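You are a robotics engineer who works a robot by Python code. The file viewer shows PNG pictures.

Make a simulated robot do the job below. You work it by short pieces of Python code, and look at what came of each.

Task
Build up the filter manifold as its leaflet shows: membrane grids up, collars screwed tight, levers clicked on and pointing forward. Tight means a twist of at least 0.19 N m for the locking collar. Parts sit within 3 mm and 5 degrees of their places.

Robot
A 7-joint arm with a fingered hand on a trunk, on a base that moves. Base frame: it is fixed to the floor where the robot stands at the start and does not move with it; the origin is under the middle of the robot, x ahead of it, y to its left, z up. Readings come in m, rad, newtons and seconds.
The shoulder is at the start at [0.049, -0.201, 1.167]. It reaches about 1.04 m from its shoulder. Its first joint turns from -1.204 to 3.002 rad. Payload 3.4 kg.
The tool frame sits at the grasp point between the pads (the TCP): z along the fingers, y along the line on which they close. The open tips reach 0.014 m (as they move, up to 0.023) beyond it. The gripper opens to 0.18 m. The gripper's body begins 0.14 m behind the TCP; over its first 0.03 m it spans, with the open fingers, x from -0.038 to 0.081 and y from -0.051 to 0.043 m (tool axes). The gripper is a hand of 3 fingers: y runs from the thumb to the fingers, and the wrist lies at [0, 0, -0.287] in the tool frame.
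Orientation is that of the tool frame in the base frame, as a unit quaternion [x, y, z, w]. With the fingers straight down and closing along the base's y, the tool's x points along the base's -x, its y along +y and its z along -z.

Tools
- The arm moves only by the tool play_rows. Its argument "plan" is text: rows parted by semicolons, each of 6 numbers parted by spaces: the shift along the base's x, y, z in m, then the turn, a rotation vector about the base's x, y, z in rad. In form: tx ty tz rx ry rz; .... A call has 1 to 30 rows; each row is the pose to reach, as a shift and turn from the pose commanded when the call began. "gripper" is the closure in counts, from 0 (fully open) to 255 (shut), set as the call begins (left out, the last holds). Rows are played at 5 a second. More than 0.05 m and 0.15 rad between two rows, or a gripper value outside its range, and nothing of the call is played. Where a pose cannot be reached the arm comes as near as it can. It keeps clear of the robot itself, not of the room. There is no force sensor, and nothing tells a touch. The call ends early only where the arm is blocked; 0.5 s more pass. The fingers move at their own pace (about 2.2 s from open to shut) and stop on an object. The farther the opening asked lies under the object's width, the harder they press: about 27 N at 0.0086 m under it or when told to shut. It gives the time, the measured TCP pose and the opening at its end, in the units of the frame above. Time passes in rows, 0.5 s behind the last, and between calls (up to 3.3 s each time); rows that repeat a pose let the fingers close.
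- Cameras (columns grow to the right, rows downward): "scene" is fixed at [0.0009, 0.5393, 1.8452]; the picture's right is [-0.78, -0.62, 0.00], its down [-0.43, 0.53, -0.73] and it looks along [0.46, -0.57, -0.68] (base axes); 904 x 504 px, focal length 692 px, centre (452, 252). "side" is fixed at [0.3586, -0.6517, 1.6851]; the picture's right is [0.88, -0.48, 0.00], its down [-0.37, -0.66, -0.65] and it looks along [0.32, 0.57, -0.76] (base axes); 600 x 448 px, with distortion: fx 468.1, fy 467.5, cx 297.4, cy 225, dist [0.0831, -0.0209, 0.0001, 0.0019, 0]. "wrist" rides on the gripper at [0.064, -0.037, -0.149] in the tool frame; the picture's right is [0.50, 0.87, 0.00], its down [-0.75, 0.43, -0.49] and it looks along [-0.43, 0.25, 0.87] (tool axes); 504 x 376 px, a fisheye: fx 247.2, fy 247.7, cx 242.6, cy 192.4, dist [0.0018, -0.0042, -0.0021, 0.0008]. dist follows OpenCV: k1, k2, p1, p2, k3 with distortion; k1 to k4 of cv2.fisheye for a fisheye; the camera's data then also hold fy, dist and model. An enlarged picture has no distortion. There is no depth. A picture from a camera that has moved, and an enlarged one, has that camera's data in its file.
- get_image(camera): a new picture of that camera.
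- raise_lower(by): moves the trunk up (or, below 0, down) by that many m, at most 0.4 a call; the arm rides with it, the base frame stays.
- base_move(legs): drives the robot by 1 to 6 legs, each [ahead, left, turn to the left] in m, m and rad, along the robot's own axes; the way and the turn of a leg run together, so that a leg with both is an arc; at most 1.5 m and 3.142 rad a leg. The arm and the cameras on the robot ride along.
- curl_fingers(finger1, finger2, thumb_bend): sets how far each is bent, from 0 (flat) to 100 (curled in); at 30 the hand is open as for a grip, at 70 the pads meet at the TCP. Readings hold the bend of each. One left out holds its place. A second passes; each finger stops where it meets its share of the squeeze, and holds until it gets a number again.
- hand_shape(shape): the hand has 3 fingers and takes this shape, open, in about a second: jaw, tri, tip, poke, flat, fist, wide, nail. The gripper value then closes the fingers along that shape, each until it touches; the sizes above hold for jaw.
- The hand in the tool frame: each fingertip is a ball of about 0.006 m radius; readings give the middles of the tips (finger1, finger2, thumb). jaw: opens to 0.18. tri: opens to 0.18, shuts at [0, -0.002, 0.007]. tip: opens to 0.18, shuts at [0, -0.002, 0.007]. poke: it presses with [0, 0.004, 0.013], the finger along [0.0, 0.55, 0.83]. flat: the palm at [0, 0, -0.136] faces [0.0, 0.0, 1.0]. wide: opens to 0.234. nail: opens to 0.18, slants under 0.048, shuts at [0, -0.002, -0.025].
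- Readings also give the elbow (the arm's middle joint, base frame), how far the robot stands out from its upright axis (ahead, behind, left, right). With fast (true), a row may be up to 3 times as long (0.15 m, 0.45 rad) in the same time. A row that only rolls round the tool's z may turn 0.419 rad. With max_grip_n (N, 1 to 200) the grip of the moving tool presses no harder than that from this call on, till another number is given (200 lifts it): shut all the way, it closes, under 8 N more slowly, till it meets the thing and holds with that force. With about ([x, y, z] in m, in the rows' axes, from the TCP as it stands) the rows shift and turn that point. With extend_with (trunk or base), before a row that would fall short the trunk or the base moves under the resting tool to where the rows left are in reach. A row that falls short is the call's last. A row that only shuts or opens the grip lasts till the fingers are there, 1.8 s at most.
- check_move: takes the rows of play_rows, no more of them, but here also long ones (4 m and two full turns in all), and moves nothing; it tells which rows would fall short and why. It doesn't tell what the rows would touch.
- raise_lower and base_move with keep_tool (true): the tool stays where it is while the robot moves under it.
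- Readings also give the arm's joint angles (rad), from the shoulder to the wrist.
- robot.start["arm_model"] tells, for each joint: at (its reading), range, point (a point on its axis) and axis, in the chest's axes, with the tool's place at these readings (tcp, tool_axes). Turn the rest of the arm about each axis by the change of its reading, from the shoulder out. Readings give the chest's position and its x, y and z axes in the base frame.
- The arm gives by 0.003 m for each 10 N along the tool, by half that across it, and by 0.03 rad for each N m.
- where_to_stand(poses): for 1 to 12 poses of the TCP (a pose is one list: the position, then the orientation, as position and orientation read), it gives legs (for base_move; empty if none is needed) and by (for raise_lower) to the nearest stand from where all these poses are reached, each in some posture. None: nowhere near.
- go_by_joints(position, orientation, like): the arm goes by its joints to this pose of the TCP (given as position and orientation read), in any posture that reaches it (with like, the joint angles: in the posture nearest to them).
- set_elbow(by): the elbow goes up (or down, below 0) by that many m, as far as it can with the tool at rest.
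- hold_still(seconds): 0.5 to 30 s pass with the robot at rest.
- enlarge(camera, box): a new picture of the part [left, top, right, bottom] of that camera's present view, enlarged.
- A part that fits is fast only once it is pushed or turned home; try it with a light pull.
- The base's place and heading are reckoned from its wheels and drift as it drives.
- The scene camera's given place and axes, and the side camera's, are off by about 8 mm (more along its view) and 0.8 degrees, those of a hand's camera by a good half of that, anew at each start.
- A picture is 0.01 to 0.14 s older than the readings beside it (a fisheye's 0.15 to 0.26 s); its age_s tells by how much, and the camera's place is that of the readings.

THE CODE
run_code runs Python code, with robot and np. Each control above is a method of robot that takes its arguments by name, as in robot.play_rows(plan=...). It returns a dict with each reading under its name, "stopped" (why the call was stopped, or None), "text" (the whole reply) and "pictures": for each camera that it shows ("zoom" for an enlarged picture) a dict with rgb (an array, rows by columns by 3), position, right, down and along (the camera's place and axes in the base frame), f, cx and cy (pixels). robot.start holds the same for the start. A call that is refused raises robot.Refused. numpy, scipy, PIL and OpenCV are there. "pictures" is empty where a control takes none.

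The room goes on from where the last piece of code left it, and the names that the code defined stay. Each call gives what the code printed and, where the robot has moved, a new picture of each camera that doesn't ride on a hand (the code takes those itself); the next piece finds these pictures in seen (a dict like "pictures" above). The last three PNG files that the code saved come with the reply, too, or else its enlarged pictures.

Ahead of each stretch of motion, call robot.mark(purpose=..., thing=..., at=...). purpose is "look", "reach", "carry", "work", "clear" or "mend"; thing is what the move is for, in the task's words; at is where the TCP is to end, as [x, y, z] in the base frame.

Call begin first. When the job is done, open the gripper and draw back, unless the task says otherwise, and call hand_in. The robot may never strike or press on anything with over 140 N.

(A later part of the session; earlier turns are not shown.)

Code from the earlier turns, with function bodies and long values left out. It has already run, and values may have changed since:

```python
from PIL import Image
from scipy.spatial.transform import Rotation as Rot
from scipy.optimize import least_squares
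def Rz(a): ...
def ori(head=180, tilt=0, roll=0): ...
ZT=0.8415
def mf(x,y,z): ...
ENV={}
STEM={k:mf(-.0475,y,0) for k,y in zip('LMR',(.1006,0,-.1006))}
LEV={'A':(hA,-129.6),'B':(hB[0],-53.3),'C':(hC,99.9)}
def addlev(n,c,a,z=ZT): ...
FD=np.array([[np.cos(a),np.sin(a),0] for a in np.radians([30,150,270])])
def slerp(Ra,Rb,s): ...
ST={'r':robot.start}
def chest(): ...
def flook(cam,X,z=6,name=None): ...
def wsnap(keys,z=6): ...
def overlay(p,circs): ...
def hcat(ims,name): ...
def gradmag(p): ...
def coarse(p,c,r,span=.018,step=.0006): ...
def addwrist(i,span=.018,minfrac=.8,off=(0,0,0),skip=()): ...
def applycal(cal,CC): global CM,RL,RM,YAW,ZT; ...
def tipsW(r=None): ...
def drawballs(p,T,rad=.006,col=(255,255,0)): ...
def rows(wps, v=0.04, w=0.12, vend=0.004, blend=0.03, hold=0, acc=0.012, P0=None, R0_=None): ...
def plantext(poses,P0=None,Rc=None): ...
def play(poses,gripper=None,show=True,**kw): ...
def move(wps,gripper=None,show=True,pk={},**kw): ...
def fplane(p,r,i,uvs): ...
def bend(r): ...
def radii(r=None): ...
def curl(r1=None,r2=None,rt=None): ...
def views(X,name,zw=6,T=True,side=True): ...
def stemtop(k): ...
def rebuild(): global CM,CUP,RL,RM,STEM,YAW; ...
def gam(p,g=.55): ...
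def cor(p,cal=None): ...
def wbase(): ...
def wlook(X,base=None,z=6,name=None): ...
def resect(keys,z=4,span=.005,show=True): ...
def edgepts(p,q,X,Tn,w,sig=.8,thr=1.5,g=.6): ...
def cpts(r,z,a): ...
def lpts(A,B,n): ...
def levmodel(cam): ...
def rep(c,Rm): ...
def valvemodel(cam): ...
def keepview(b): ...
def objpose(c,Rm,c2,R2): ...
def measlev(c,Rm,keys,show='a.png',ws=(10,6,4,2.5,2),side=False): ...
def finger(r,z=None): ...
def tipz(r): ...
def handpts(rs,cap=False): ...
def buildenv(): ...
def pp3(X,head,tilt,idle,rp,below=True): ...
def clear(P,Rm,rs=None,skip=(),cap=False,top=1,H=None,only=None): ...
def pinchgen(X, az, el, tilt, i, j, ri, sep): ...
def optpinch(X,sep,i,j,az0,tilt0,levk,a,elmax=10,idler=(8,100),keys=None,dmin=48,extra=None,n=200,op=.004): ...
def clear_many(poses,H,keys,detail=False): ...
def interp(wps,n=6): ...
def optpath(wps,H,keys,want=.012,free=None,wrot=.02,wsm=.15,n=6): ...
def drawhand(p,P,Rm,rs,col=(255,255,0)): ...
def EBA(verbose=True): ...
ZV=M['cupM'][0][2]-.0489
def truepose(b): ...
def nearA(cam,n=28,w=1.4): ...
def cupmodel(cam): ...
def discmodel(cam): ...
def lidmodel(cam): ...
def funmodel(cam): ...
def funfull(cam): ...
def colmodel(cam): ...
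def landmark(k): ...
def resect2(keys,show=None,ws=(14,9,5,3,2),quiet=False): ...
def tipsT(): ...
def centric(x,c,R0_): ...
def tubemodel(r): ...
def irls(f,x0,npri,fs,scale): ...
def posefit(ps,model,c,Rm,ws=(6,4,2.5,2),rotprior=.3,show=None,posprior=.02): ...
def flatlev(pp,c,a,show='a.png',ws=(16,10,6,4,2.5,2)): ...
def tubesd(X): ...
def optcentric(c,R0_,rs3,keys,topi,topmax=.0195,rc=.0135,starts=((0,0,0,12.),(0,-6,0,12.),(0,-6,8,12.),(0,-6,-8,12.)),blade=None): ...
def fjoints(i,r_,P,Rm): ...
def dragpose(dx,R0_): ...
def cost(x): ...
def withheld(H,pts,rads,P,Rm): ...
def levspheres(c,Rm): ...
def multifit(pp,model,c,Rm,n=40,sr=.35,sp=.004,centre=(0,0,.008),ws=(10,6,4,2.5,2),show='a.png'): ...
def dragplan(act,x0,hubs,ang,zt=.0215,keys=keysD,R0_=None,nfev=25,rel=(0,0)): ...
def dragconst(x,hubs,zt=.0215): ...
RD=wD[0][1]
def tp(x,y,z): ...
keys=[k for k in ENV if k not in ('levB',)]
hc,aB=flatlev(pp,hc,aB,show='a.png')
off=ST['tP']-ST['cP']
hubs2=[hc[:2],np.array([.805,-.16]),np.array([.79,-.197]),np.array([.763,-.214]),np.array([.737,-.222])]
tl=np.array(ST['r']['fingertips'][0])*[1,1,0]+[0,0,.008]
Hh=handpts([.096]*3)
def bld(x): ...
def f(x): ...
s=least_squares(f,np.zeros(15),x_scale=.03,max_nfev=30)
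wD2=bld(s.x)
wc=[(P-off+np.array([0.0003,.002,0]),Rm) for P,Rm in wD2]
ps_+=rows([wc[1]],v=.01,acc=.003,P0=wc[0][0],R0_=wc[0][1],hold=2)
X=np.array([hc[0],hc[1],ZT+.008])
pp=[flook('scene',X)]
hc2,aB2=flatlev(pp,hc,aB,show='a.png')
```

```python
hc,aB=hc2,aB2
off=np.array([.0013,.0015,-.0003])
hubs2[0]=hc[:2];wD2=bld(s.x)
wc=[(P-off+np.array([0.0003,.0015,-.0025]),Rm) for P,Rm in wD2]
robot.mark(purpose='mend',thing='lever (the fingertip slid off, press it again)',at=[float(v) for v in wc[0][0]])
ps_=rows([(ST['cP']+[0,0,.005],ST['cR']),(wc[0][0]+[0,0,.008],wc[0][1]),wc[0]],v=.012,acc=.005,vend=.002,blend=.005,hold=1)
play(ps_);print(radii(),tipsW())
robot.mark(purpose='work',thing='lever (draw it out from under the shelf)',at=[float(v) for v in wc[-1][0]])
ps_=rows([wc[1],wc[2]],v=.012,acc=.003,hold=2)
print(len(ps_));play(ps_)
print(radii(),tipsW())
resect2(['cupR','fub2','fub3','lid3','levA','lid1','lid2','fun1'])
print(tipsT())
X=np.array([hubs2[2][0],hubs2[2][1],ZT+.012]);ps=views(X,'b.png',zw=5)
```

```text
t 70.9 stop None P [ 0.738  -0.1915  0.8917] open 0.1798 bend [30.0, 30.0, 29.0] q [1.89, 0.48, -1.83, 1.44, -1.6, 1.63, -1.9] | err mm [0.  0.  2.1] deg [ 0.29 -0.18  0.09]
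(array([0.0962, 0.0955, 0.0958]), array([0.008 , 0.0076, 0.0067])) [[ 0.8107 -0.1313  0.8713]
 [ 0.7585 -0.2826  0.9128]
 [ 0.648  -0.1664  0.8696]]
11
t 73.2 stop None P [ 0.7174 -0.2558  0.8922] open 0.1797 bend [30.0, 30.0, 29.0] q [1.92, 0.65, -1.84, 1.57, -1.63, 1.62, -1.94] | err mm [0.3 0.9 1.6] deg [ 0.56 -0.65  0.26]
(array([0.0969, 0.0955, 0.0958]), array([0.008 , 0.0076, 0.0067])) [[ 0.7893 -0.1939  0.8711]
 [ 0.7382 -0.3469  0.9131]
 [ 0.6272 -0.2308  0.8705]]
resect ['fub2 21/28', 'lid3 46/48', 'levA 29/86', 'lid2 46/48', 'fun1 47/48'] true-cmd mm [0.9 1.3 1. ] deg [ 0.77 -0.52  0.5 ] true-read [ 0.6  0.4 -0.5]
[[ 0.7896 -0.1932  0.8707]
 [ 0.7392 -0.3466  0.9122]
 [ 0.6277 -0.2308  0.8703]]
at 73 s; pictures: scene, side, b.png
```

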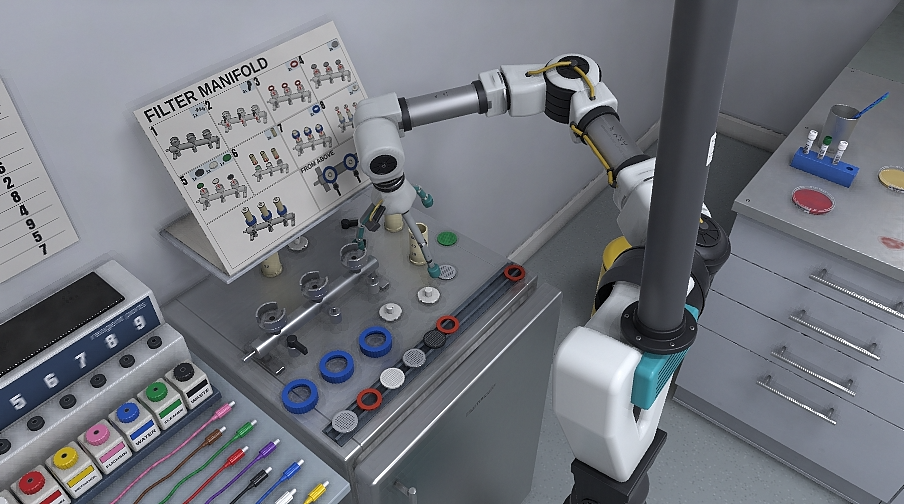

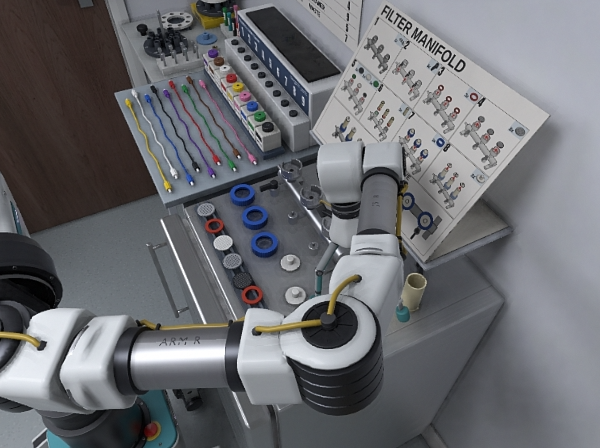

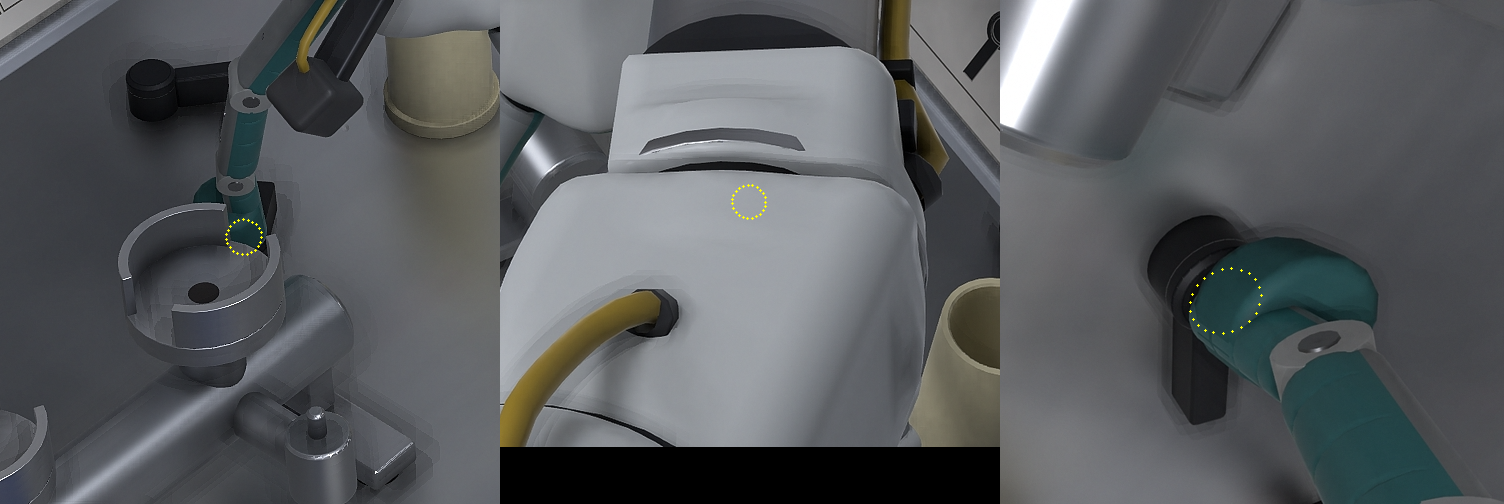

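```python
X=np.array([.789,-.194,ZT+.008]);pp=[wlook(X,z=6)]
hc,aB=flatlev(pp,[.789,-.194],-60,show='a.png');print(hc,aB,tipsT()[0])
def vgr(c,a,fi,z=.017):
    # vertical, finger fi along azimuth a
    Rm=ori(180,0,0);d=Rm@FD[fi];a0=np.degrees(np.arctan2(d[1],d[0]));Rm=Rz(a-a0)@Rm
    return np.array([c[0],c[1],ZT+z]),Rm
keys=[k for k in ENV if k not in ('levB',)]
kk=[k for k in keys if k!='table']
Hg=handpts([.048,.022,.022])
for y in (-.195,-.205,-.215,-.225,-.235):
    row=[]
    for x in (.72,.73,.74,.75,.76):
        P,Rm=vgr((x,y),aB,0);c=clear_many([(P+[0,0,h],Rm) for h in (0,.02,.04,.06,.08,.1)],Hg,kk,True);row.append(min(c))
    print(y,row)
```

```text
c [ 0.7912 -0.1944  0.8499] yaw -57.0 tilt(axis xy deg) [-0. -0.] (63, 0.92)
[ 0.7912 -0.1944  0.8664] -56.950931876362475 [ 0.7896 -0.1932  0.8707]
-0.195 [(-10.2, 'leaflet', 'cam'), (-18.9, 'leaflet', 'cam'), (-27.5, 'leaflet', 'cam'), (-32.4, 'leaflet', 'cam'), (-32.3, 'leaflet', 'cam')]
-0.205 [(-10.5, 'leaflet', 'cam'), (-19.1, 'leaflet', 'cam'), (-27.8, 'leaflet', 'cam'), (-32.1, 'leaflet', 'cam'), (-32.6, 'leaflet', 'cam')]
-0.215 [(-10.8, 'leaflet', 'cam'), (-19.4, 'leaflet', 'cam'), (-28.1, 'leaflet', 'cam'), (-31.8, 'leaflet', 'cam'), (-32.8, 'leaflet', 'cam')]
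-0.225 [(-11.0, 'leaflet', 'cam'), (-19.7, 'leaflet', 'cam'), (-28.4, 'leaflet', 'cam'), (-31.5, 'leaflet', 'cam'), (-32.9, 'leaflet', 'cam')]
-0.235 [(-11.3, 'leaflet', 'cam'), (-20.0, 'leaflet', 'cam'), (-28.6, 'leaflet', 'cam'), (-31.3, 'leaflet', 'cam'), (-32.6, 'leaflet', 'cam')]
at 73 s; pictures: a.png
```

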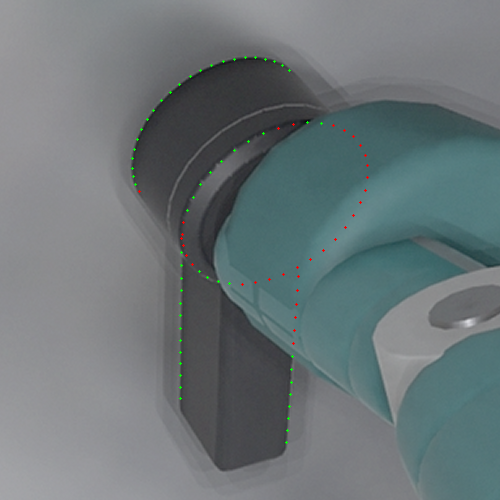

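```python
for fi in (1,2):
    rs=[.022]*3;rs[fi]=.048;Hg=handpts(rs)
    for y in (-.195,-.205,-.215,-.225,-.235):
        row=[]
        for x in (.72,.73,.74,.75,.76):
            P,Rm=vgr((x,y),aB,fi);c=clear_many([(P+[0,0,h],Rm) for h in (0,.02,.04,.06,.08,.1)],Hg,kk,True);row.append(min(c))
        print(fi,y,row)
print(STEM,ZV)
for fi in (0,1,2):
    rs=[.021]*3;rs[fi]=.046;Hg=handpts(rs)
    for S in 'MR':
        P,Rm=vgr(STEM[S],178.1,fi,z=ZV-ZT+.017);print(fi,S,clear_many([(P+[0,0,h],Rm) for h in (0,.02,.04,.06,.08,.1)],Hg,[k for k in kk if k!='valve'+S],True))
```

```text
1 -0.195 [(-9.8, 'tube', 'f0c'), (-5.0, 'tube', 'f0c'), (-1.3, 'shelf', 'f1a'), (-9.8, 'shelf', 'f1a'), (-12.5, 'leaflet', 'f1b')]
1 -0.205 [(-9.0, 'tube', 'f0b'), (-0.7, 'tube', 'f0c'), (-1.6, 'shelf', 'f1a'), (-10.1, 'shelf', 'f1b'), (-12.7, 'leaflet', 'f1b')]
1 -0.215 [(-6.5, 'tube', 'f0b'), (1.3, 'tube', 'f0b'), (-1.9, 'shelf', 'f1a'), (-10.4, 'shelf', 'f1b'), (-13.0, 'leaflet', 'f1b')]
1 -0.225 [(1.8, 'tube', 'f0b'), (6.5, 'tube', 'f0b'), (-2.3, 'shelf', 'f1a'), (-10.8, 'shelf', 'f1b'), (-13.3, 'leaflet', 'f1b')]
1 -0.235 [(0.4, 'fun1', 'f2c'), (-0.4, 'fun1', 'f2b'), (-2.6, 'shelf', 'f1a'), (-11.1, 'shelf', 'f1b'), (-13.6, 'leaflet', 'f1b')]
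2 -0.195 [(-9.8, 'tube', 'f1c'), (-5.0, 'tube', 'f1c'), (-1.3, 'shelf', 'f2a'), (-9.8, 'shelf', 'f2a'), (-12.5, 'leaflet', 'f2b')]
2 -0.205 [(-9.0, 'tube', 'f1b'), (-0.7, 'tube', 'f1c'), (-1.6, 'shelf', 'f2a'), (-10.1, 'shelf', 'f2b'), (-12.7, 'leaflet', 'f2b')]
2 -0.215 [(-6.5, 'tube', 'f1b'), (1.3, 'tube', 'f1b'), (-1.9, 'shelf', 'f2a'), (-10.4, 'shelf', 'f2b'), (-13.0, 'leaflet', 'f2b')]
2 -0.225 [(1.8, 'tube', 'f1b'), (6.5, 'tube', 'f1b'), (-2.3, 'shelf', 'f2a'), (-10.8, 'shelf', 'f2b'), (-13.3, 'leaflet', 'f2b')]
2 -0.235 [(0.4, 'fun1', 'f0c'), (-0.4, 'fun1', 'f0b'), (-2.6, 'shelf', 'f2a'), (-11.1, 'shelf', 'f2b'), (-13.6, 'leaflet', 'f2b')]
{'L': array([0.6892, 0.0829, 0.9118]), 'M': array([ 0.6859, -0.0172,  0.9118]), 'R': array([ 0.6828, -0.1174,  0.9117])} 0.9024505554158202
0 M [(10.4, 'cupM', 'f1c'), (9.3, 'cupM', 'f1c'), (9.3, 'cupM', 'f1c'), (20.0, 'cupM', 'f1c'), (37.8, 'cupM', 'f1c'), (57.0, 'cupM', 'f1c')]
0 R [(10.4, 'cupR', 'f1c'), (9.3, 'cupR', 'f1c'), (9.3, 'cupR', 'f1c'), (20.1, 'cupR', 'f1c'), (37.9, 'cupR', 'f1c'), (57.0, 'cupR', 'f1c')]
1 M [(10.4, 'cupM', 'f2c'), (9.3, 'cupM', 'f2c'), (9.3, 'cupM', 'f2c'), (20.0, 'cupM', 'f2c'), (37.8, 'cupM', 'f2c'), (57.0, 'cupM', 'f2c')]
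1 R [(10.4, 'cupR', 'f2c'), (9.3, 'cupR', 'f2c'), (9.3, 'cupR', 'f2c'), (20.1, 'cupR', 'f2c'), (37.9, 'cupR', 'f2c'), (57.0, 'cupR', 'f2c')]
2 M [(10.4, 'cupM', 'f0c'), (9.3, 'cupM', 'f0c'), (9.3, 'cupM', 'f0c'), (20.0, 'cupM', 'f0c'), (37.8, 'cupM', 'f0c'), (57.0, 'cupM', 'f0c')]
2 R [(10.4, 'cupR', 'f0c'), (9.3, 'cupR', 'f0c'), (9.3, 'cupR', 'f0c'), (20.1, 'cupR', 'f0c'), (37.9, 'cupR', 'f0c'), (57.0, 'cupR', 'f0c')]
at 73 s; pictures: none, as the robot has not moved
```

```python
hubs2[3]=np.array([.762,-.215]);hubs2[4]=np.array([.7265,-.2265]);wD2=bld(s.x)
off=np.array([.0013,.0015,-.0003])
wc=[(P-off+np.array([0.0003-.001,.0015,-.0025]),Rm) for P,Rm in wD2]
print(clear_many(interp(wD2[2:],3),Hh,keys,True))
robot.mark(purpose='work',thing='lever (draw it out from under the shelf)',at=[float(v) for v in wc[-1][0]])
ps_=rows([wc[3],wc[4]],v=.012,acc=.003,hold=2)
print(len(ps_));play(ps_)
print(radii(),tipsW())
resect2(['cupR','fub2','fub3','levA','lid1','lid2','fun1','fub1','green','sup3'])
print(tipsT())
X=np.array([hubs2[4][0],hubs2[4][1],ZT+.008]);ps=views(X,'b.png',zw=5)
hc,aB=flatlev([wlook(X,z=6),flook('scene',X)],X[:2],-57,show='a.png');print(hc,aB)
```

```text
[(15.2, 'sup3', 'f2c'), (13.0, 'sup3', 'f2c'), (13.0, 'sup3', 'f2c'), (13.2, 'sup3', 'f2c'), (15.9, 'sup3', 'f2c'), (22.8, 'sup3', 'f2c'), (26.8, 'fun1', 'f0c')]
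12
t 75.7 stop None P [ 0.6545 -0.2868  0.893 ] open 0.1798 bend [30.0, 30.0, 29.0] q [1.95, 0.79, -1.86, 1.81, -1.63, 1.64, -1.85] | err mm [ 1.9 -0.6  2. ] deg [ 0.46 -0.71  0.15]
(array([0.0955, 0.0955, 0.0958]), array([0.008 , 0.0076, 0.0067])) [[ 0.7255 -0.226   0.8718]
 [ 0.6751 -0.3779  0.914 ]
 [ 0.5643 -0.2617  0.8715]]
resect ['fub2 6/28', 'levA 80/85', 'lid2 27/48', 'fun1 46/48', 'fub1 11/28', 'green 47/48', 'sup3 9/48'] true-cmd mm [ 2.9 -0.8  1. ] deg [ 0.46 -0.74  0.26] true-read [ 1.  -0.3 -1. ]
[[ 0.7265 -0.2262  0.8708]
 [ 0.6763 -0.3781  0.9131]
 [ 0.5653 -0.2621  0.8705]]
c [ 0.7263 -0.226   0.8499] yaw -55.5 tilt(axis xy deg) [-0.  0.] (117, 0.72)
[ 0.7263 -0.226   0.8664] -55.451352611475805
at 76 s; pictures: scene, side, b.png, a.png
```

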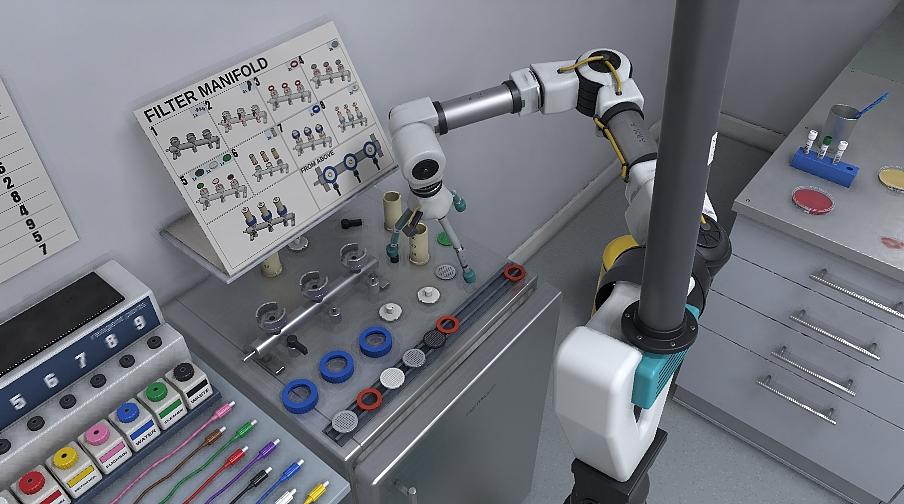

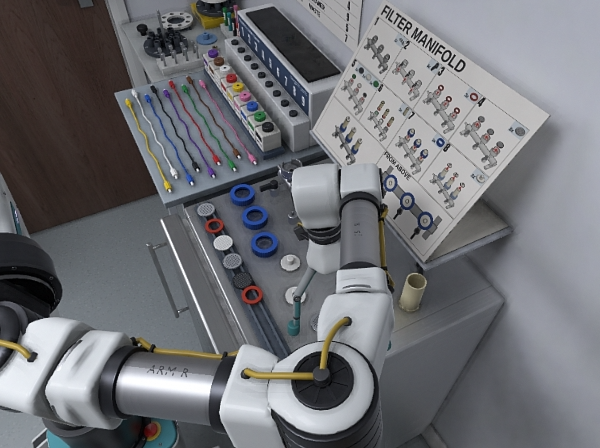

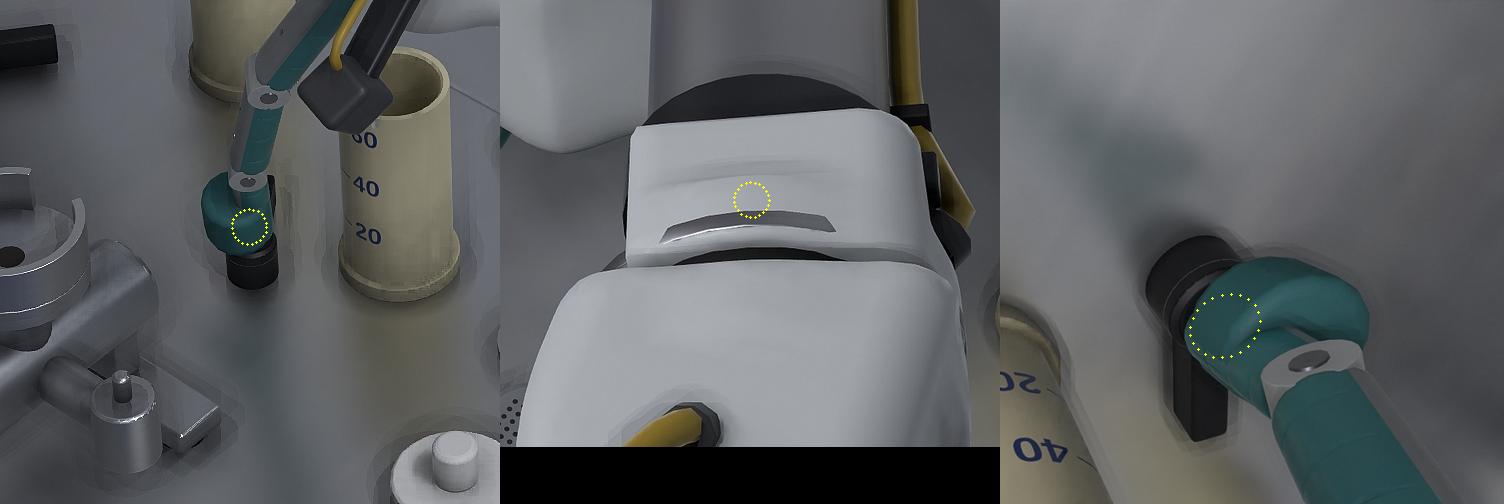

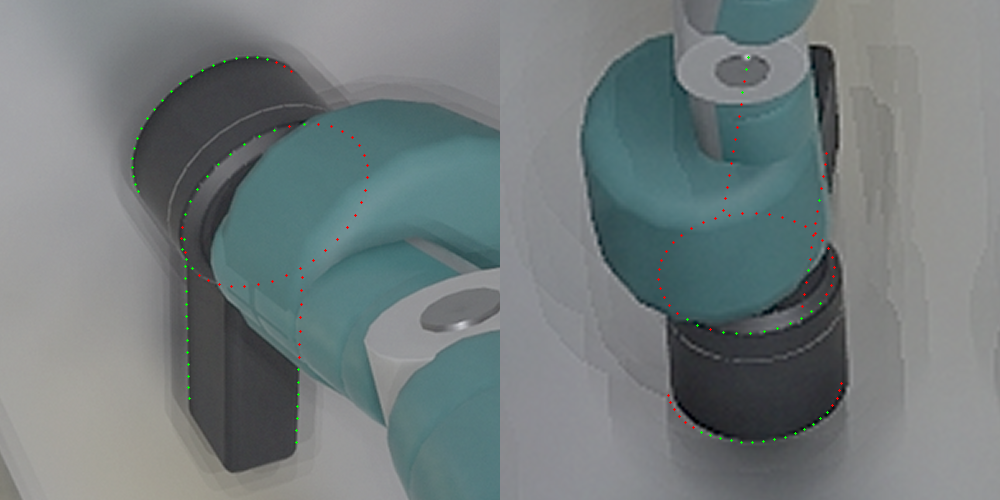

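```python
LEV['B']=(hc.copy(),aB);addlev('levB',hc,aB)
def g2r(g): return float(np.interp(g,[0,139,255],[.096,.040,.005]))
def r2g(r): return float(np.interp(r,[.005,.040,.096],[255,139,0]))
def chk(ps,r0,r1=None,keys=None,held=None,skip=(),pr=True,off=np.zeros(3)):
    keys=[k for k in (keys or ENV) if k not in skip];r0=np.ones(3)*r0;r1=r0 if r1 is None else np.ones(3)*r1;out=[]
    for i,(P,Rm) in enumerate(ps):
        c=[]
        for lag in ((0,2.5) if np.abs(r1-r0).max()>1e-4 else (0,)):
            st=max(0,(i+1+lag)*.0085-.004);rs=r0+np.clip(r1-r0,-st,st);H=handpts(rs)
            if held is not None: H=(np.r_[H[0],held[0]],np.r_[H[1],held[1]],H[2]+['held']*len(held[1]))
            c.append(clear_many([(P+off,Rm)],H,keys,True)[0])
        out.append(min(c))
    if pr: print(' | '.join('%.0f %s %s'%c for c in out))
    return min(out)
Pg,Rg=vgr(hc,aB,1)
P0,R0c=ST['cP'],ST['cR']
up=(P0+[-.003,0,.08],slerp(R0c,Rg,.15))
p1=rows([(P0+[0,0,.02],R0c),up],v=.03,vend=.02)
hov=(Pg+[-.012,0,.095],Rg)
p2=rows([(up[0]*.5+hov[0]*.5+[0,0,.012],slerp(up[1],Rg,.6)),hov],v=.02,acc=.02,P0=up[0],R0_=up[1])
print(len(p1),len(p2));chk(p1,.096);chk(p2,.096,.048)
p3=rows([(Pg+[-.002,0,.06],Rg),(Pg+[0,0,.022],Rg)],v=.02,P0=hov[0],R0_=Rg,hold=2);chk(p3+[(Pg,Rg)],[.022,.048,.022])
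print(robot.check_move(plan=plantext([up,hov,(Pg,Rg)]))['text'])
```

```text
4 6
17 levB f0c | 25 fun1 f0c | 25 fun1 f0c | 30 fun1 f0c
31 fun1 f0c | 41 fun1 f0c | 39 cupR f0c | 31 fun1 f2c | 25 shelf f1b | 24 shelf f1b
14 fun1 f2c | 9 fun1 f2c | 8 fun1 f2c | 8 fun1 f2c | 8 fun1 f2c | 8 fun1 f2c | 8 fun1 f2c | 8 fun1 f2c | 4 tube f0b
every row is in reach
fingertips at the last pose, as now bent (base frame): [[0.767, -0.14, 0.859], [0.781, -0.305, 0.859], [0.631, -0.234, 0.86]]
at 76 s; pictures: scene, side
```

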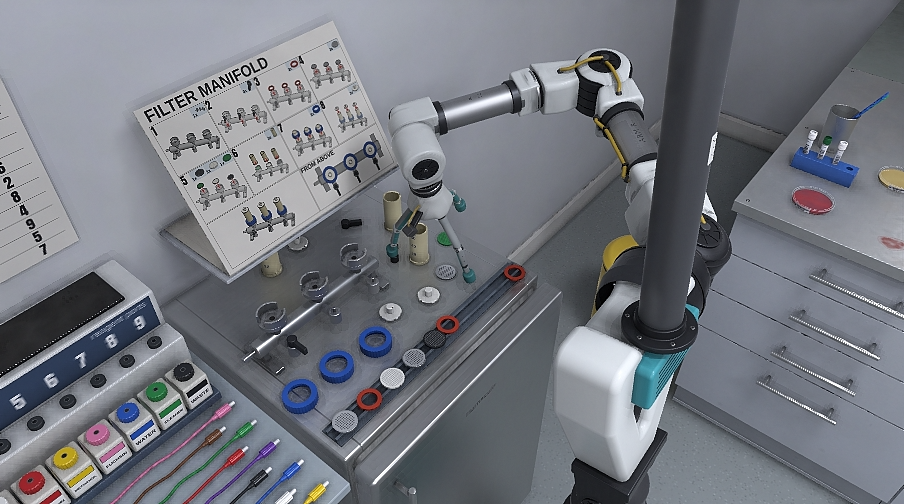

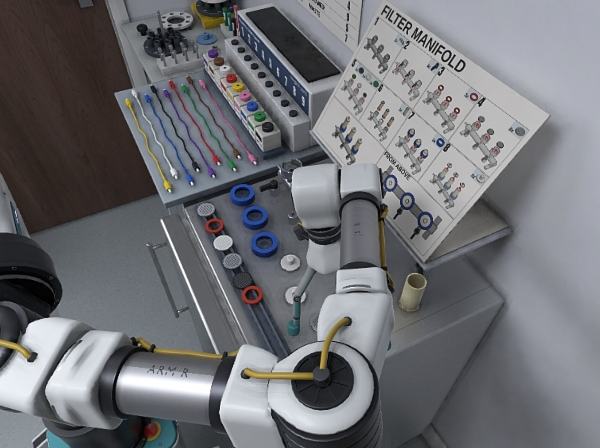

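```python
robot.mark(purpose='reach',thing='second lever',at=[float(v) for v in Pg])
play(p1);play(p2,gripper=119);curl(.021,.048,.021);play(p3)
resect2(['cupR','fub2','fub3','levA','lid1','lid2','fun1','fub1','green','sup3','fun2'],show='c.png')
X=np.array([hc[0],hc[1],ZT+.008]);ps=views(X,'b.png',zw=4)
hc,aB=flatlev([wlook(X,z=6),flook('scene',X)],X[:2],aB,show='a.png');print(hc,aB);print(tipsT()-hc)
```

```text
t 77.1 stop None P [ 0.6494 -0.2861  0.9713] open 0.1798 bend [30.0, 30.0, 29.0] q [2.05, 0.82, -1.79, 1.78, -1.52, 1.74, -1.98] | err mm [-0.2  0.1  0.3] deg [ 0.19 -0.02 -0.04]
t 78.9 stop None P [ 0.7137 -0.2258  0.9632] open 0.0912 bend [50.0, 50.0, 50.0] q [1.92, 0.73, -1.7, 1.48, -1.4, 1.62, -2.47] | err mm [-0.6  0.2  1.3] deg [-0.09  0.24  0.07]
t 79.9 stop None P [ 0.7137 -0.2259  0.963 ] open 0.0232 bend [63.0, 51.0, 63.0] q [1.92, 0.73, -1.7, 1.49, -1.4, 1.62, -2.47] | err mm [-0.6  0.1  1.1] deg [0.07 0.25 0.07]
{'finger1': 63.6, 'finger2': 51.5, 'thumb_bend': 63.6} (array([0.0216, 0.05  , 0.0224]), array([0.0074, 0.0062, 0.0072]))
t 81.6 stop None P [ 0.7271 -0.2265  0.8883] open 0.0231 bend [63.0, 51.0, 63.0] q [1.82, 0.72, -1.75, 1.47, -1.45, 1.5, -2.49] | err mm [ 0.8 -0.5 -0.6] deg [0.07 0.25 0.07]
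resect ['cupR 67/68', 'fub2 1/28', 'fub3 24/28', 'levA 69/85', 'lid2 45/48', 'fun1 36/48', 'fub1 11/28', 'green 3/48', 'sup3 20/48', 'fun2 29/48'] true-cmd mm [-0.4 -0.1 -1. ] deg [0.14 0.27 0.22] true-read [-1.1  0.4 -0.4]
c [ 0.7243 -0.2266  0.8499] yaw -55.2 tilt(axis xy deg) [ 0. -0.] (169, 0.75)
[ 0.7243 -0.2266  0.8664] -55.2391418632099
[[ 0.011   0.0201  0.0141]
 [ 0.0309 -0.04    0.0151]
 [-0.0207 -0.0011  0.0144]]
at 82 s; pictures: scene, side, b.png, a.png
```

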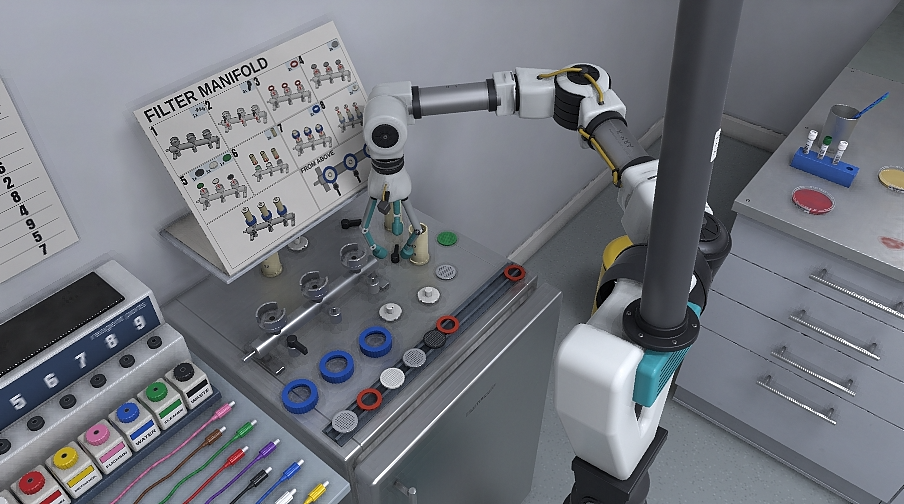

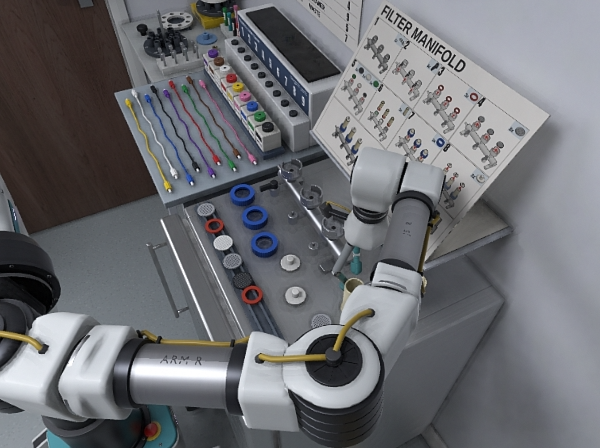

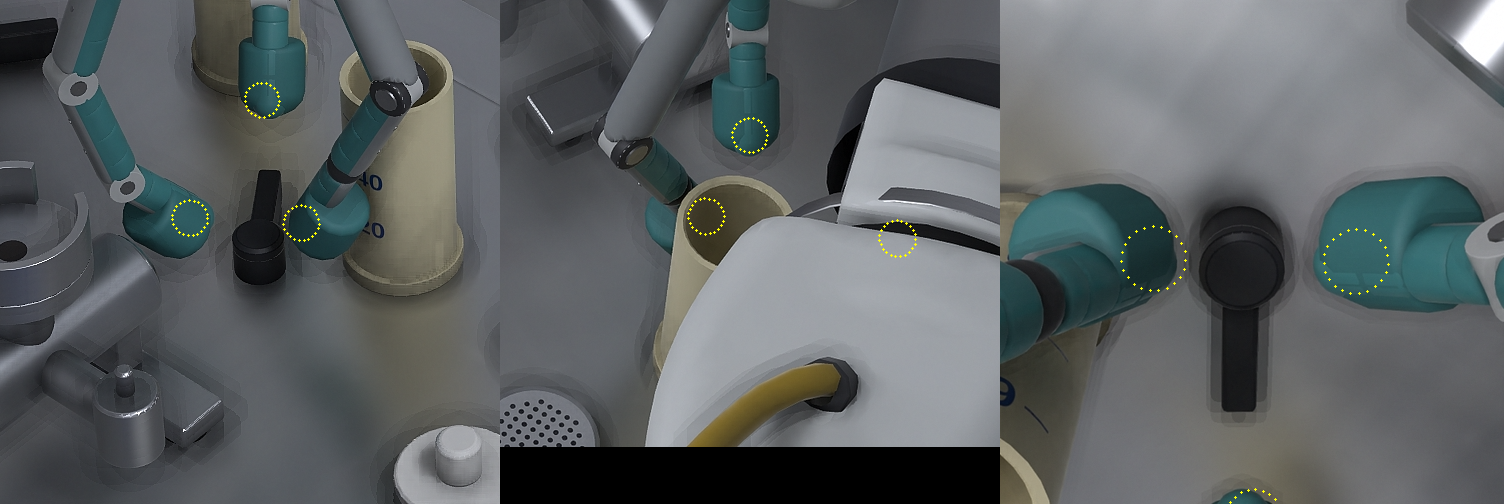

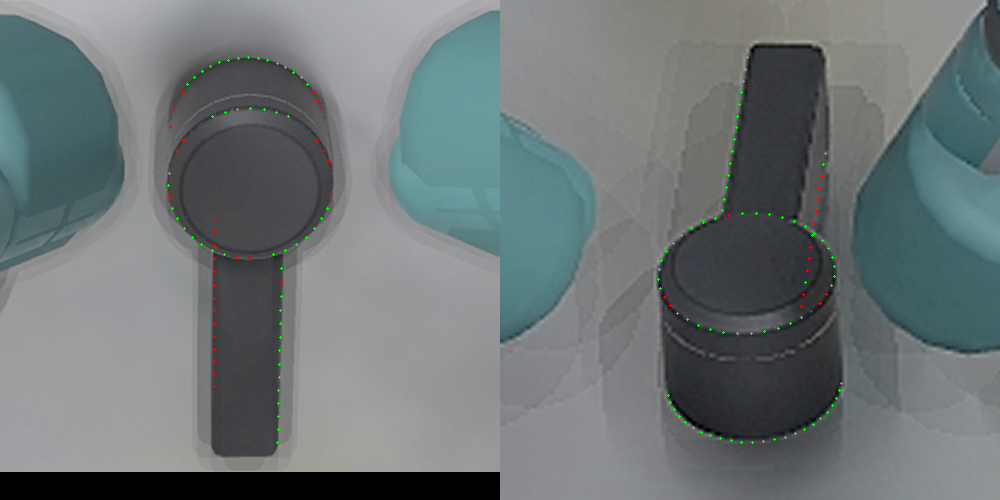

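```python
off=ST['tP']-ST['cP']
Pg,Rg=vgr(hc+[.0005,.0003,0],aB,1);Pg=Pg-off
move([(Pg,Rg)],v=.008,acc=.005,vend=.002,hold=1)
curl(.009,.0365,.009)
X=np.array([hc[0],hc[1],ZT+.008]);ps=views(X,'b.png',zw=4)
print(radii())
```

```text
t 83.0 stop None P [ 0.7243 -0.2261  0.8694] open 0.0231 bend [63.0, 51.0, 63.0] q [1.79, 0.72, -1.76, 1.47, -1.48, 1.48, -2.48] | err mm [-0.8  0.2  1.6] deg [ 0.07  0.25 -0.14]
t 84.2 stop None P [ 0.7247 -0.2263  0.8692] open 0.0049 bend [67.0, 54.0, 69.0] q [1.79, 0.72, -1.76, 1.47, -1.48, 1.48, -2.48] | err mm [-0.4 -0.   1.4] deg [ 0.07  0.25 -0.14]
{'finger1': 69.0, 'finger2': 56.6, 'thumb_bend': 69.0} (array([0.0118, 0.0416, 0.0086]), array([0.0089, 0.0078, 0.0073]))
(array([0.0118, 0.0416, 0.0086]), array([0.0089, 0.0078, 0.0073]))
at 84 s; pictures: scene, side, b.png
```

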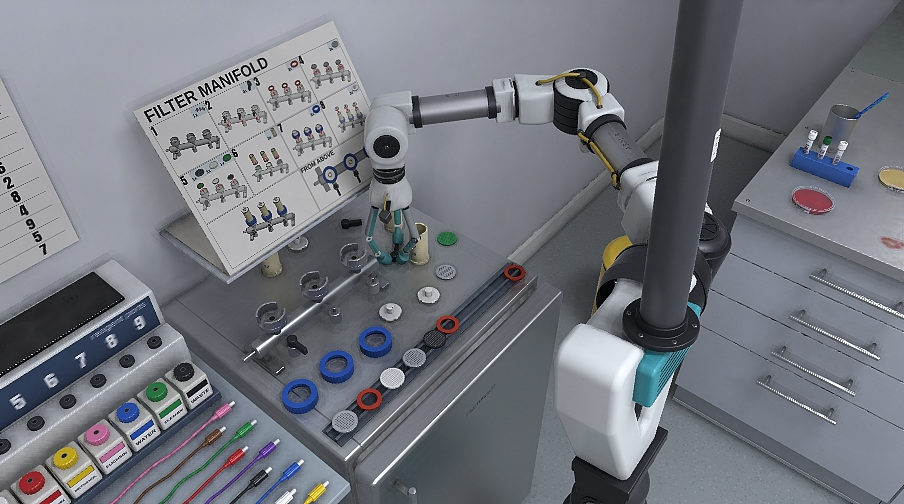

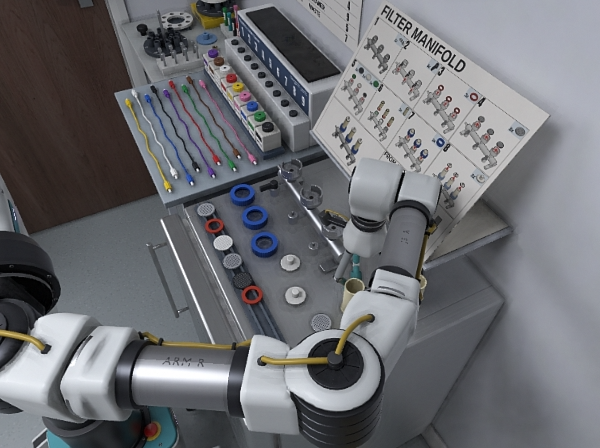

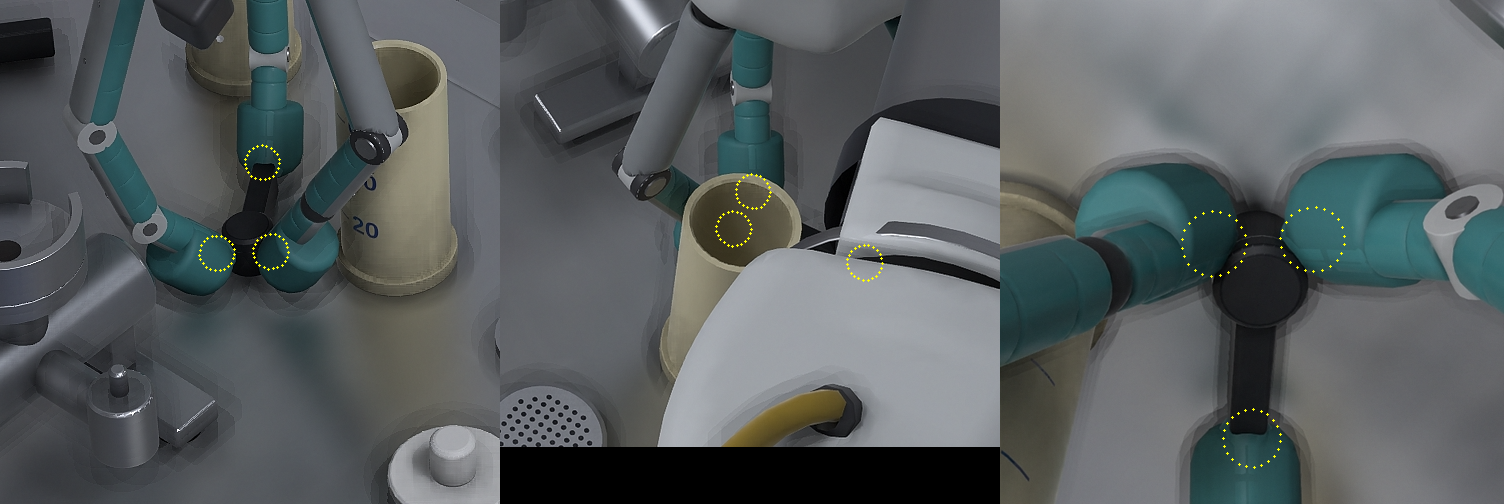

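```python
resect2(['cupR','fub3','levA','lid2','fun1','fun2'])
X=np.array([hc[0],hc[1],ZT+.008]);pp=[wlook(X,z=6),flook('scene',X)]
cB,RB,q_=posefit(pp,levmodel,np.array([hc[0]+.0015,hc[1]-.002,ZT]),Rz(aB),ws=(10,6,4,2.5,2),show='a.png');print(rep(cB,RB),q_)
print('in hand',ST['tR'].T@(cB-ST['tP']))
Ps,Rs=vgr(STEM['M'],178.1,1,z=ZV-ZT+.0185)
P0,R0c=ST['cP'],ST['cR']
# turn clockwise by 127 deg
w=[(P0+[0,0,.03],R0c),(P0+[-.006,.004,.095],R0c),(np.array([.69,-.17,1.005]),Rz(-40)@R0c),(np.array([.68,-.07,1.005]),Rz(-100)@R0c),(Ps+[-.001,0,.06],Rs),(Ps+[0,0,.022],Rs)]
pc=rows(w,v=.04,w=.14,hold=2);print(len(pc))
hs=levspheres(cB,RB);held=((np.array(hs[0])-ST['tP'])@ST['tR'],np.array(hs[1]))
chk(pc,[.012,.042,.009],held=held,skip=('levB','table'))
print(robot.check_move(plan=plantext(pc[1::2]))['text'])
```

```text
resect ['cupR 67/68', 'fub3 22/28', 'levA 19/85', 'lid2 46/48', 'fun1 24/48', 'fun2 28/48'] true-cmd mm [-0.4 -0.5  1. ] deg [ 0.1   0.27 -0.06] true-read [ 0.  -0.4 -0.4]
c [ 0.7267 -0.2276  0.8517] yaw -57.6 tilt(axis xy deg) [ 0.2 -1. ] (133, 0.77)
in hand [-0.0011  0.002   0.0171]
25
6 fun1 f2b | 7 fun1 f2b | 16 shelf f1a | 26 shelf f1b | 32 fun1 held | 39 fun1 held | 45 cupR f0c | 46 cupR f0c | 47 cupR f0c | 43 cupR held | 40 cupR held | 38 cupR held | 39 cupR held | 41 cupR held | 44 cupR held | 49 cupR f0c | 47 cupM held | 35 cupM held | 26 cupM held | 19 cupM held | 11 cupM f0c | 9 cupM f0c | 9 cupM f0c | 9 cupM f0c | 9 cupM f0c
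every row is in reach
fingertips at the last pose, as now bent (base frame): [[0.69, -0.029, 0.934], [0.644, -0.016, 0.935], [0.691, -0.01, 0.936]]
at 84 s; pictures: scene, side, a.png
```

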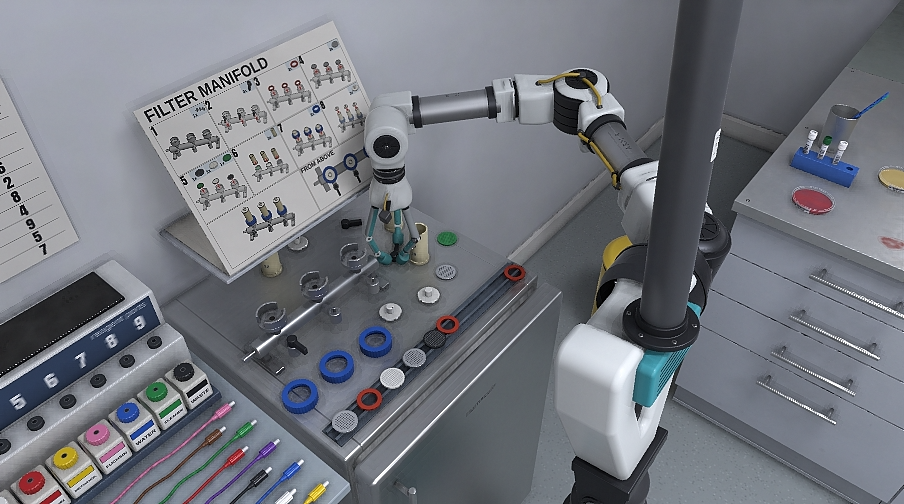

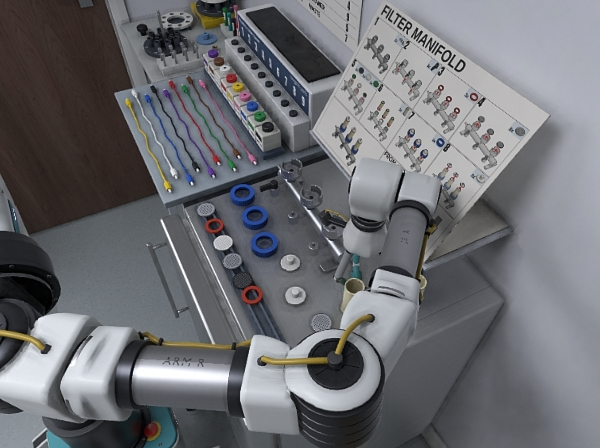

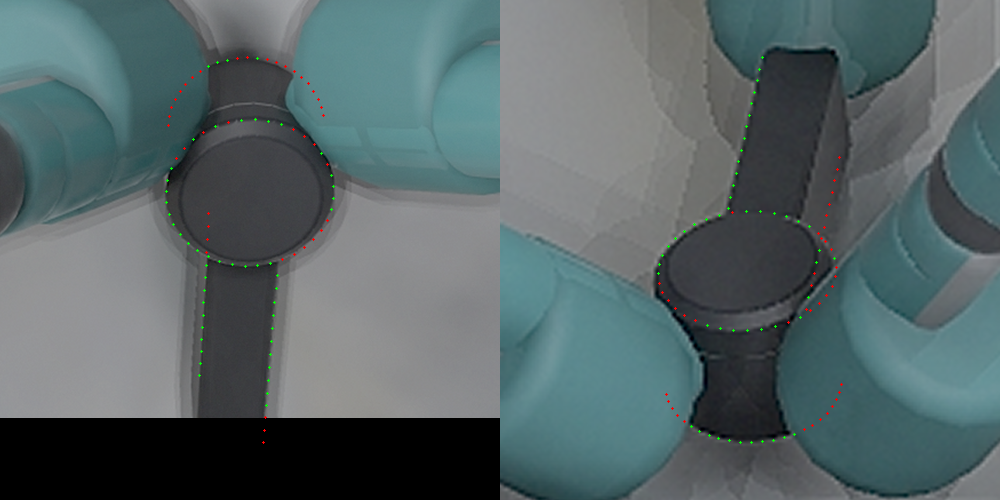

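```python
inh=(ST['tR'].T@(cB-ST['tP']),ST['tR'].T@RB)
def handfor(c,Rm,inh): Rh=Rm@inh[1].T;return np.array(c)-Rh@inh[0],Rh
Ps,Rs=handfor([STEM['M'][0],STEM['M'][1],ZV],Rz(178.1),inh)
w[-2:]=[(Ps+[-.001,0,.06],Rs),(Ps+[0,0,.018],Rs)]
pc=rows(w,v=.04,w=.14,hold=2)
robot.mark(purpose='carry',thing='second lever onto the middle valve',at=[float(v) for v in Ps])
play(pc);print(radii())
resect2(['cupM','cupL','cupR','col2','col3','col1','lid1','white','gas1'],show='c.png')
c0=ST['tP']+ST['tR']@inh[0];R0_=ST['tR']@inh[1]
X=c0+R0_@[.01,0,.004];pp=[wlook(X,z=6),flook('scene',X),flook('side',X)]
hcat([p['rgb'] for p in pp],'b.png')
cB,RB,q_=posefit(pp[:2],levmodel,c0,R0_,ws=(10,6,4,2.5,2),show='a.png');print(rep(cB,RB),q_,cB-STEM['M'])
print('in hand',ST['tR'].T@(cB-ST['tP']))
```

```text
t 89.3 stop None P [ 0.6871 -0.0158  0.9374] open 0.0049 bend [67.0, 54.0, 69.0] q [2.0, 0.3, -1.87, 1.4, -1.22, 1.43, -0.02] | err mm [-0.9  0.4 -0.1] deg [ 0.17 -0.07  0.13]
(array([0.0118, 0.0408, 0.0086]), array([0.0089, 0.0079, 0.0073]))
resect ['cupM 46/68', 'cupL 55/68', 'cupR 56/68', 'col2 35/96', 'col3 46/96', 'col1 43/96', 'lid1 18/48', 'white 42/48', 'gas1 48/48'] true-cmd mm [ 0.4 -0.4  1.9] deg [-0.01  0.14  0.1 ] true-read [ 1.3 -0.8  2.1]
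c [ 0.6853 -0.0184  0.9214] yaw 177.3 tilt(axis xy deg) [-0.4 -7. ] (154, 0.76) [-0.0007 -0.0012  0.0097]
in hand [-0.0015  0.0032  0.0181]
at 89 s; pictures: scene, side, a.png
```

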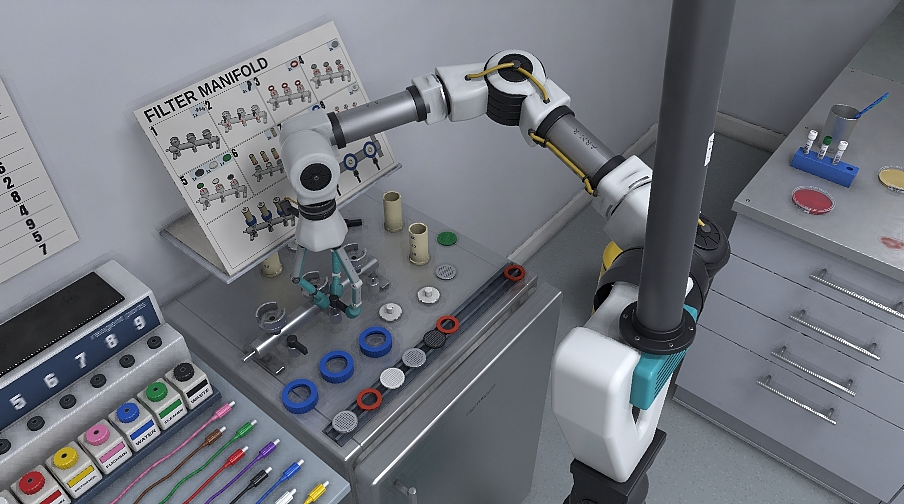

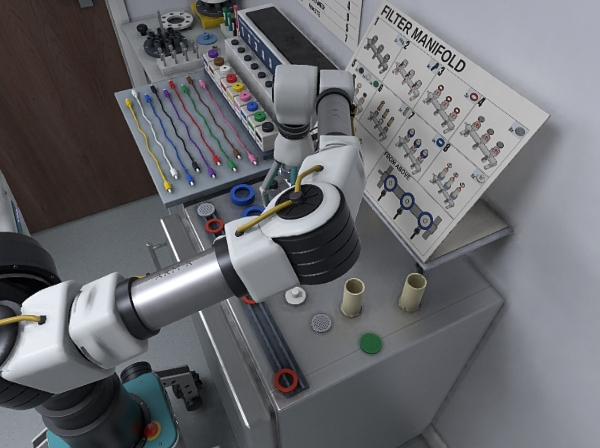

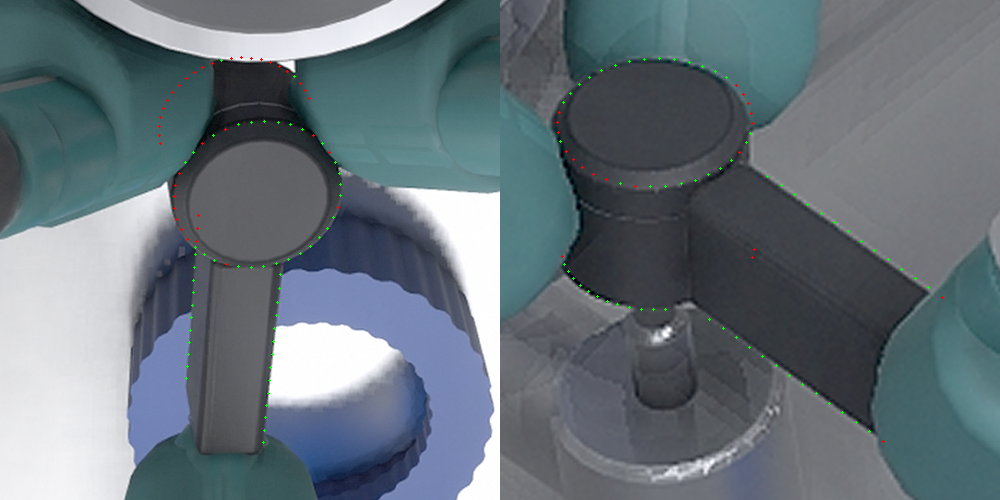

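```python
resect2(['cupM','cupL','cupR','white','gas1','gas2','lid2'],show='c.png')
X=cB+RB@[.008,0,.006];pp=[wlook(X,z=6),flook('scene',X),flook('side',X)]
def big(p,n=260,s=700,g=.55):
    h,w_=p['rgb'].shape[:2];return np.array(Image.fromarray(gam(p,g)).crop((w_//2-n//2,h//2-n//2,w_//2+n//2,h//2+n//2)).resize((s,s),Image.BICUBIC))
hcat([big(pp[0],340),big(pp[1],200),big(pp[2],200)],'b.png')
```

```text
resect ['cupM 46/68', 'cupL 53/68', 'cupR 50/68', 'white 41/48', 'gas1 47/48', 'gas2 48/48', 'lid2 17/48'] true-cmd mm [ 0.4 -0.4  2. ] deg [0.04 0.12 0.11] true-read [ 1.3 -0.8  2.1]
at 89 s; pictures: none, as the robot has not moved
```

View /workspace/b.png

```text
The path /workspace/b.png does not exist. Please provide a valid path.
```

```python
import os; print(os.getcwd())
Image.open('c.png').save('d.png');Image.open('b.png').save('e.png')
```

```text
/workdir/runs/start0
at 89 s; pictures: none, as the robot has not moved
```

```python
def hcat(ims,name):
    h=max(i.shape[0] for i in ims);ims=[np.pad(i,((0,h-i.shape[0]),(0,0),(0,0))) for i in ims]
    if sum(i.shape[1] for i in ims)>2600 and len(ims)>3:
        n=(len(ims)+1)//2;A=np.concatenate(ims[:n],1);B=np.concatenate(ims[n:],1);W=max(A.shape[1],B.shape[1])
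        im=Image.fromarray(np.concatenate([np.pad(a,((0,0),(0,W-a.shape[1]),(0,0))) for a in (A,B)],0))
    else: im=Image.fromarray(np.concatenate(ims,1))
    if im.width>1990: im=im.resize((1990,int(im.height*1990/im.width)),Image.LANCZOS)
    im.save(name)
resect2(['cupM','cupL','cupR','white','gas1','gas2','lid2'],show='c.png')
hcat([big(pp[0],340),big(pp[1],200),big(pp[2],200)],'b.png')
```

```text
resect ['cupM 47/68', 'cupL 53/68', 'cupR 51/68', 'white 41/48', 'gas1 47/48', 'gas2 48/48', 'lid2 17/48'] true-cmd mm [ 0.4 -0.4  2. ] deg [0.04 0.12 0.11] true-read [ 1.3 -0.8  2.1]
at 89 s; pictures: c.png, b.png
```

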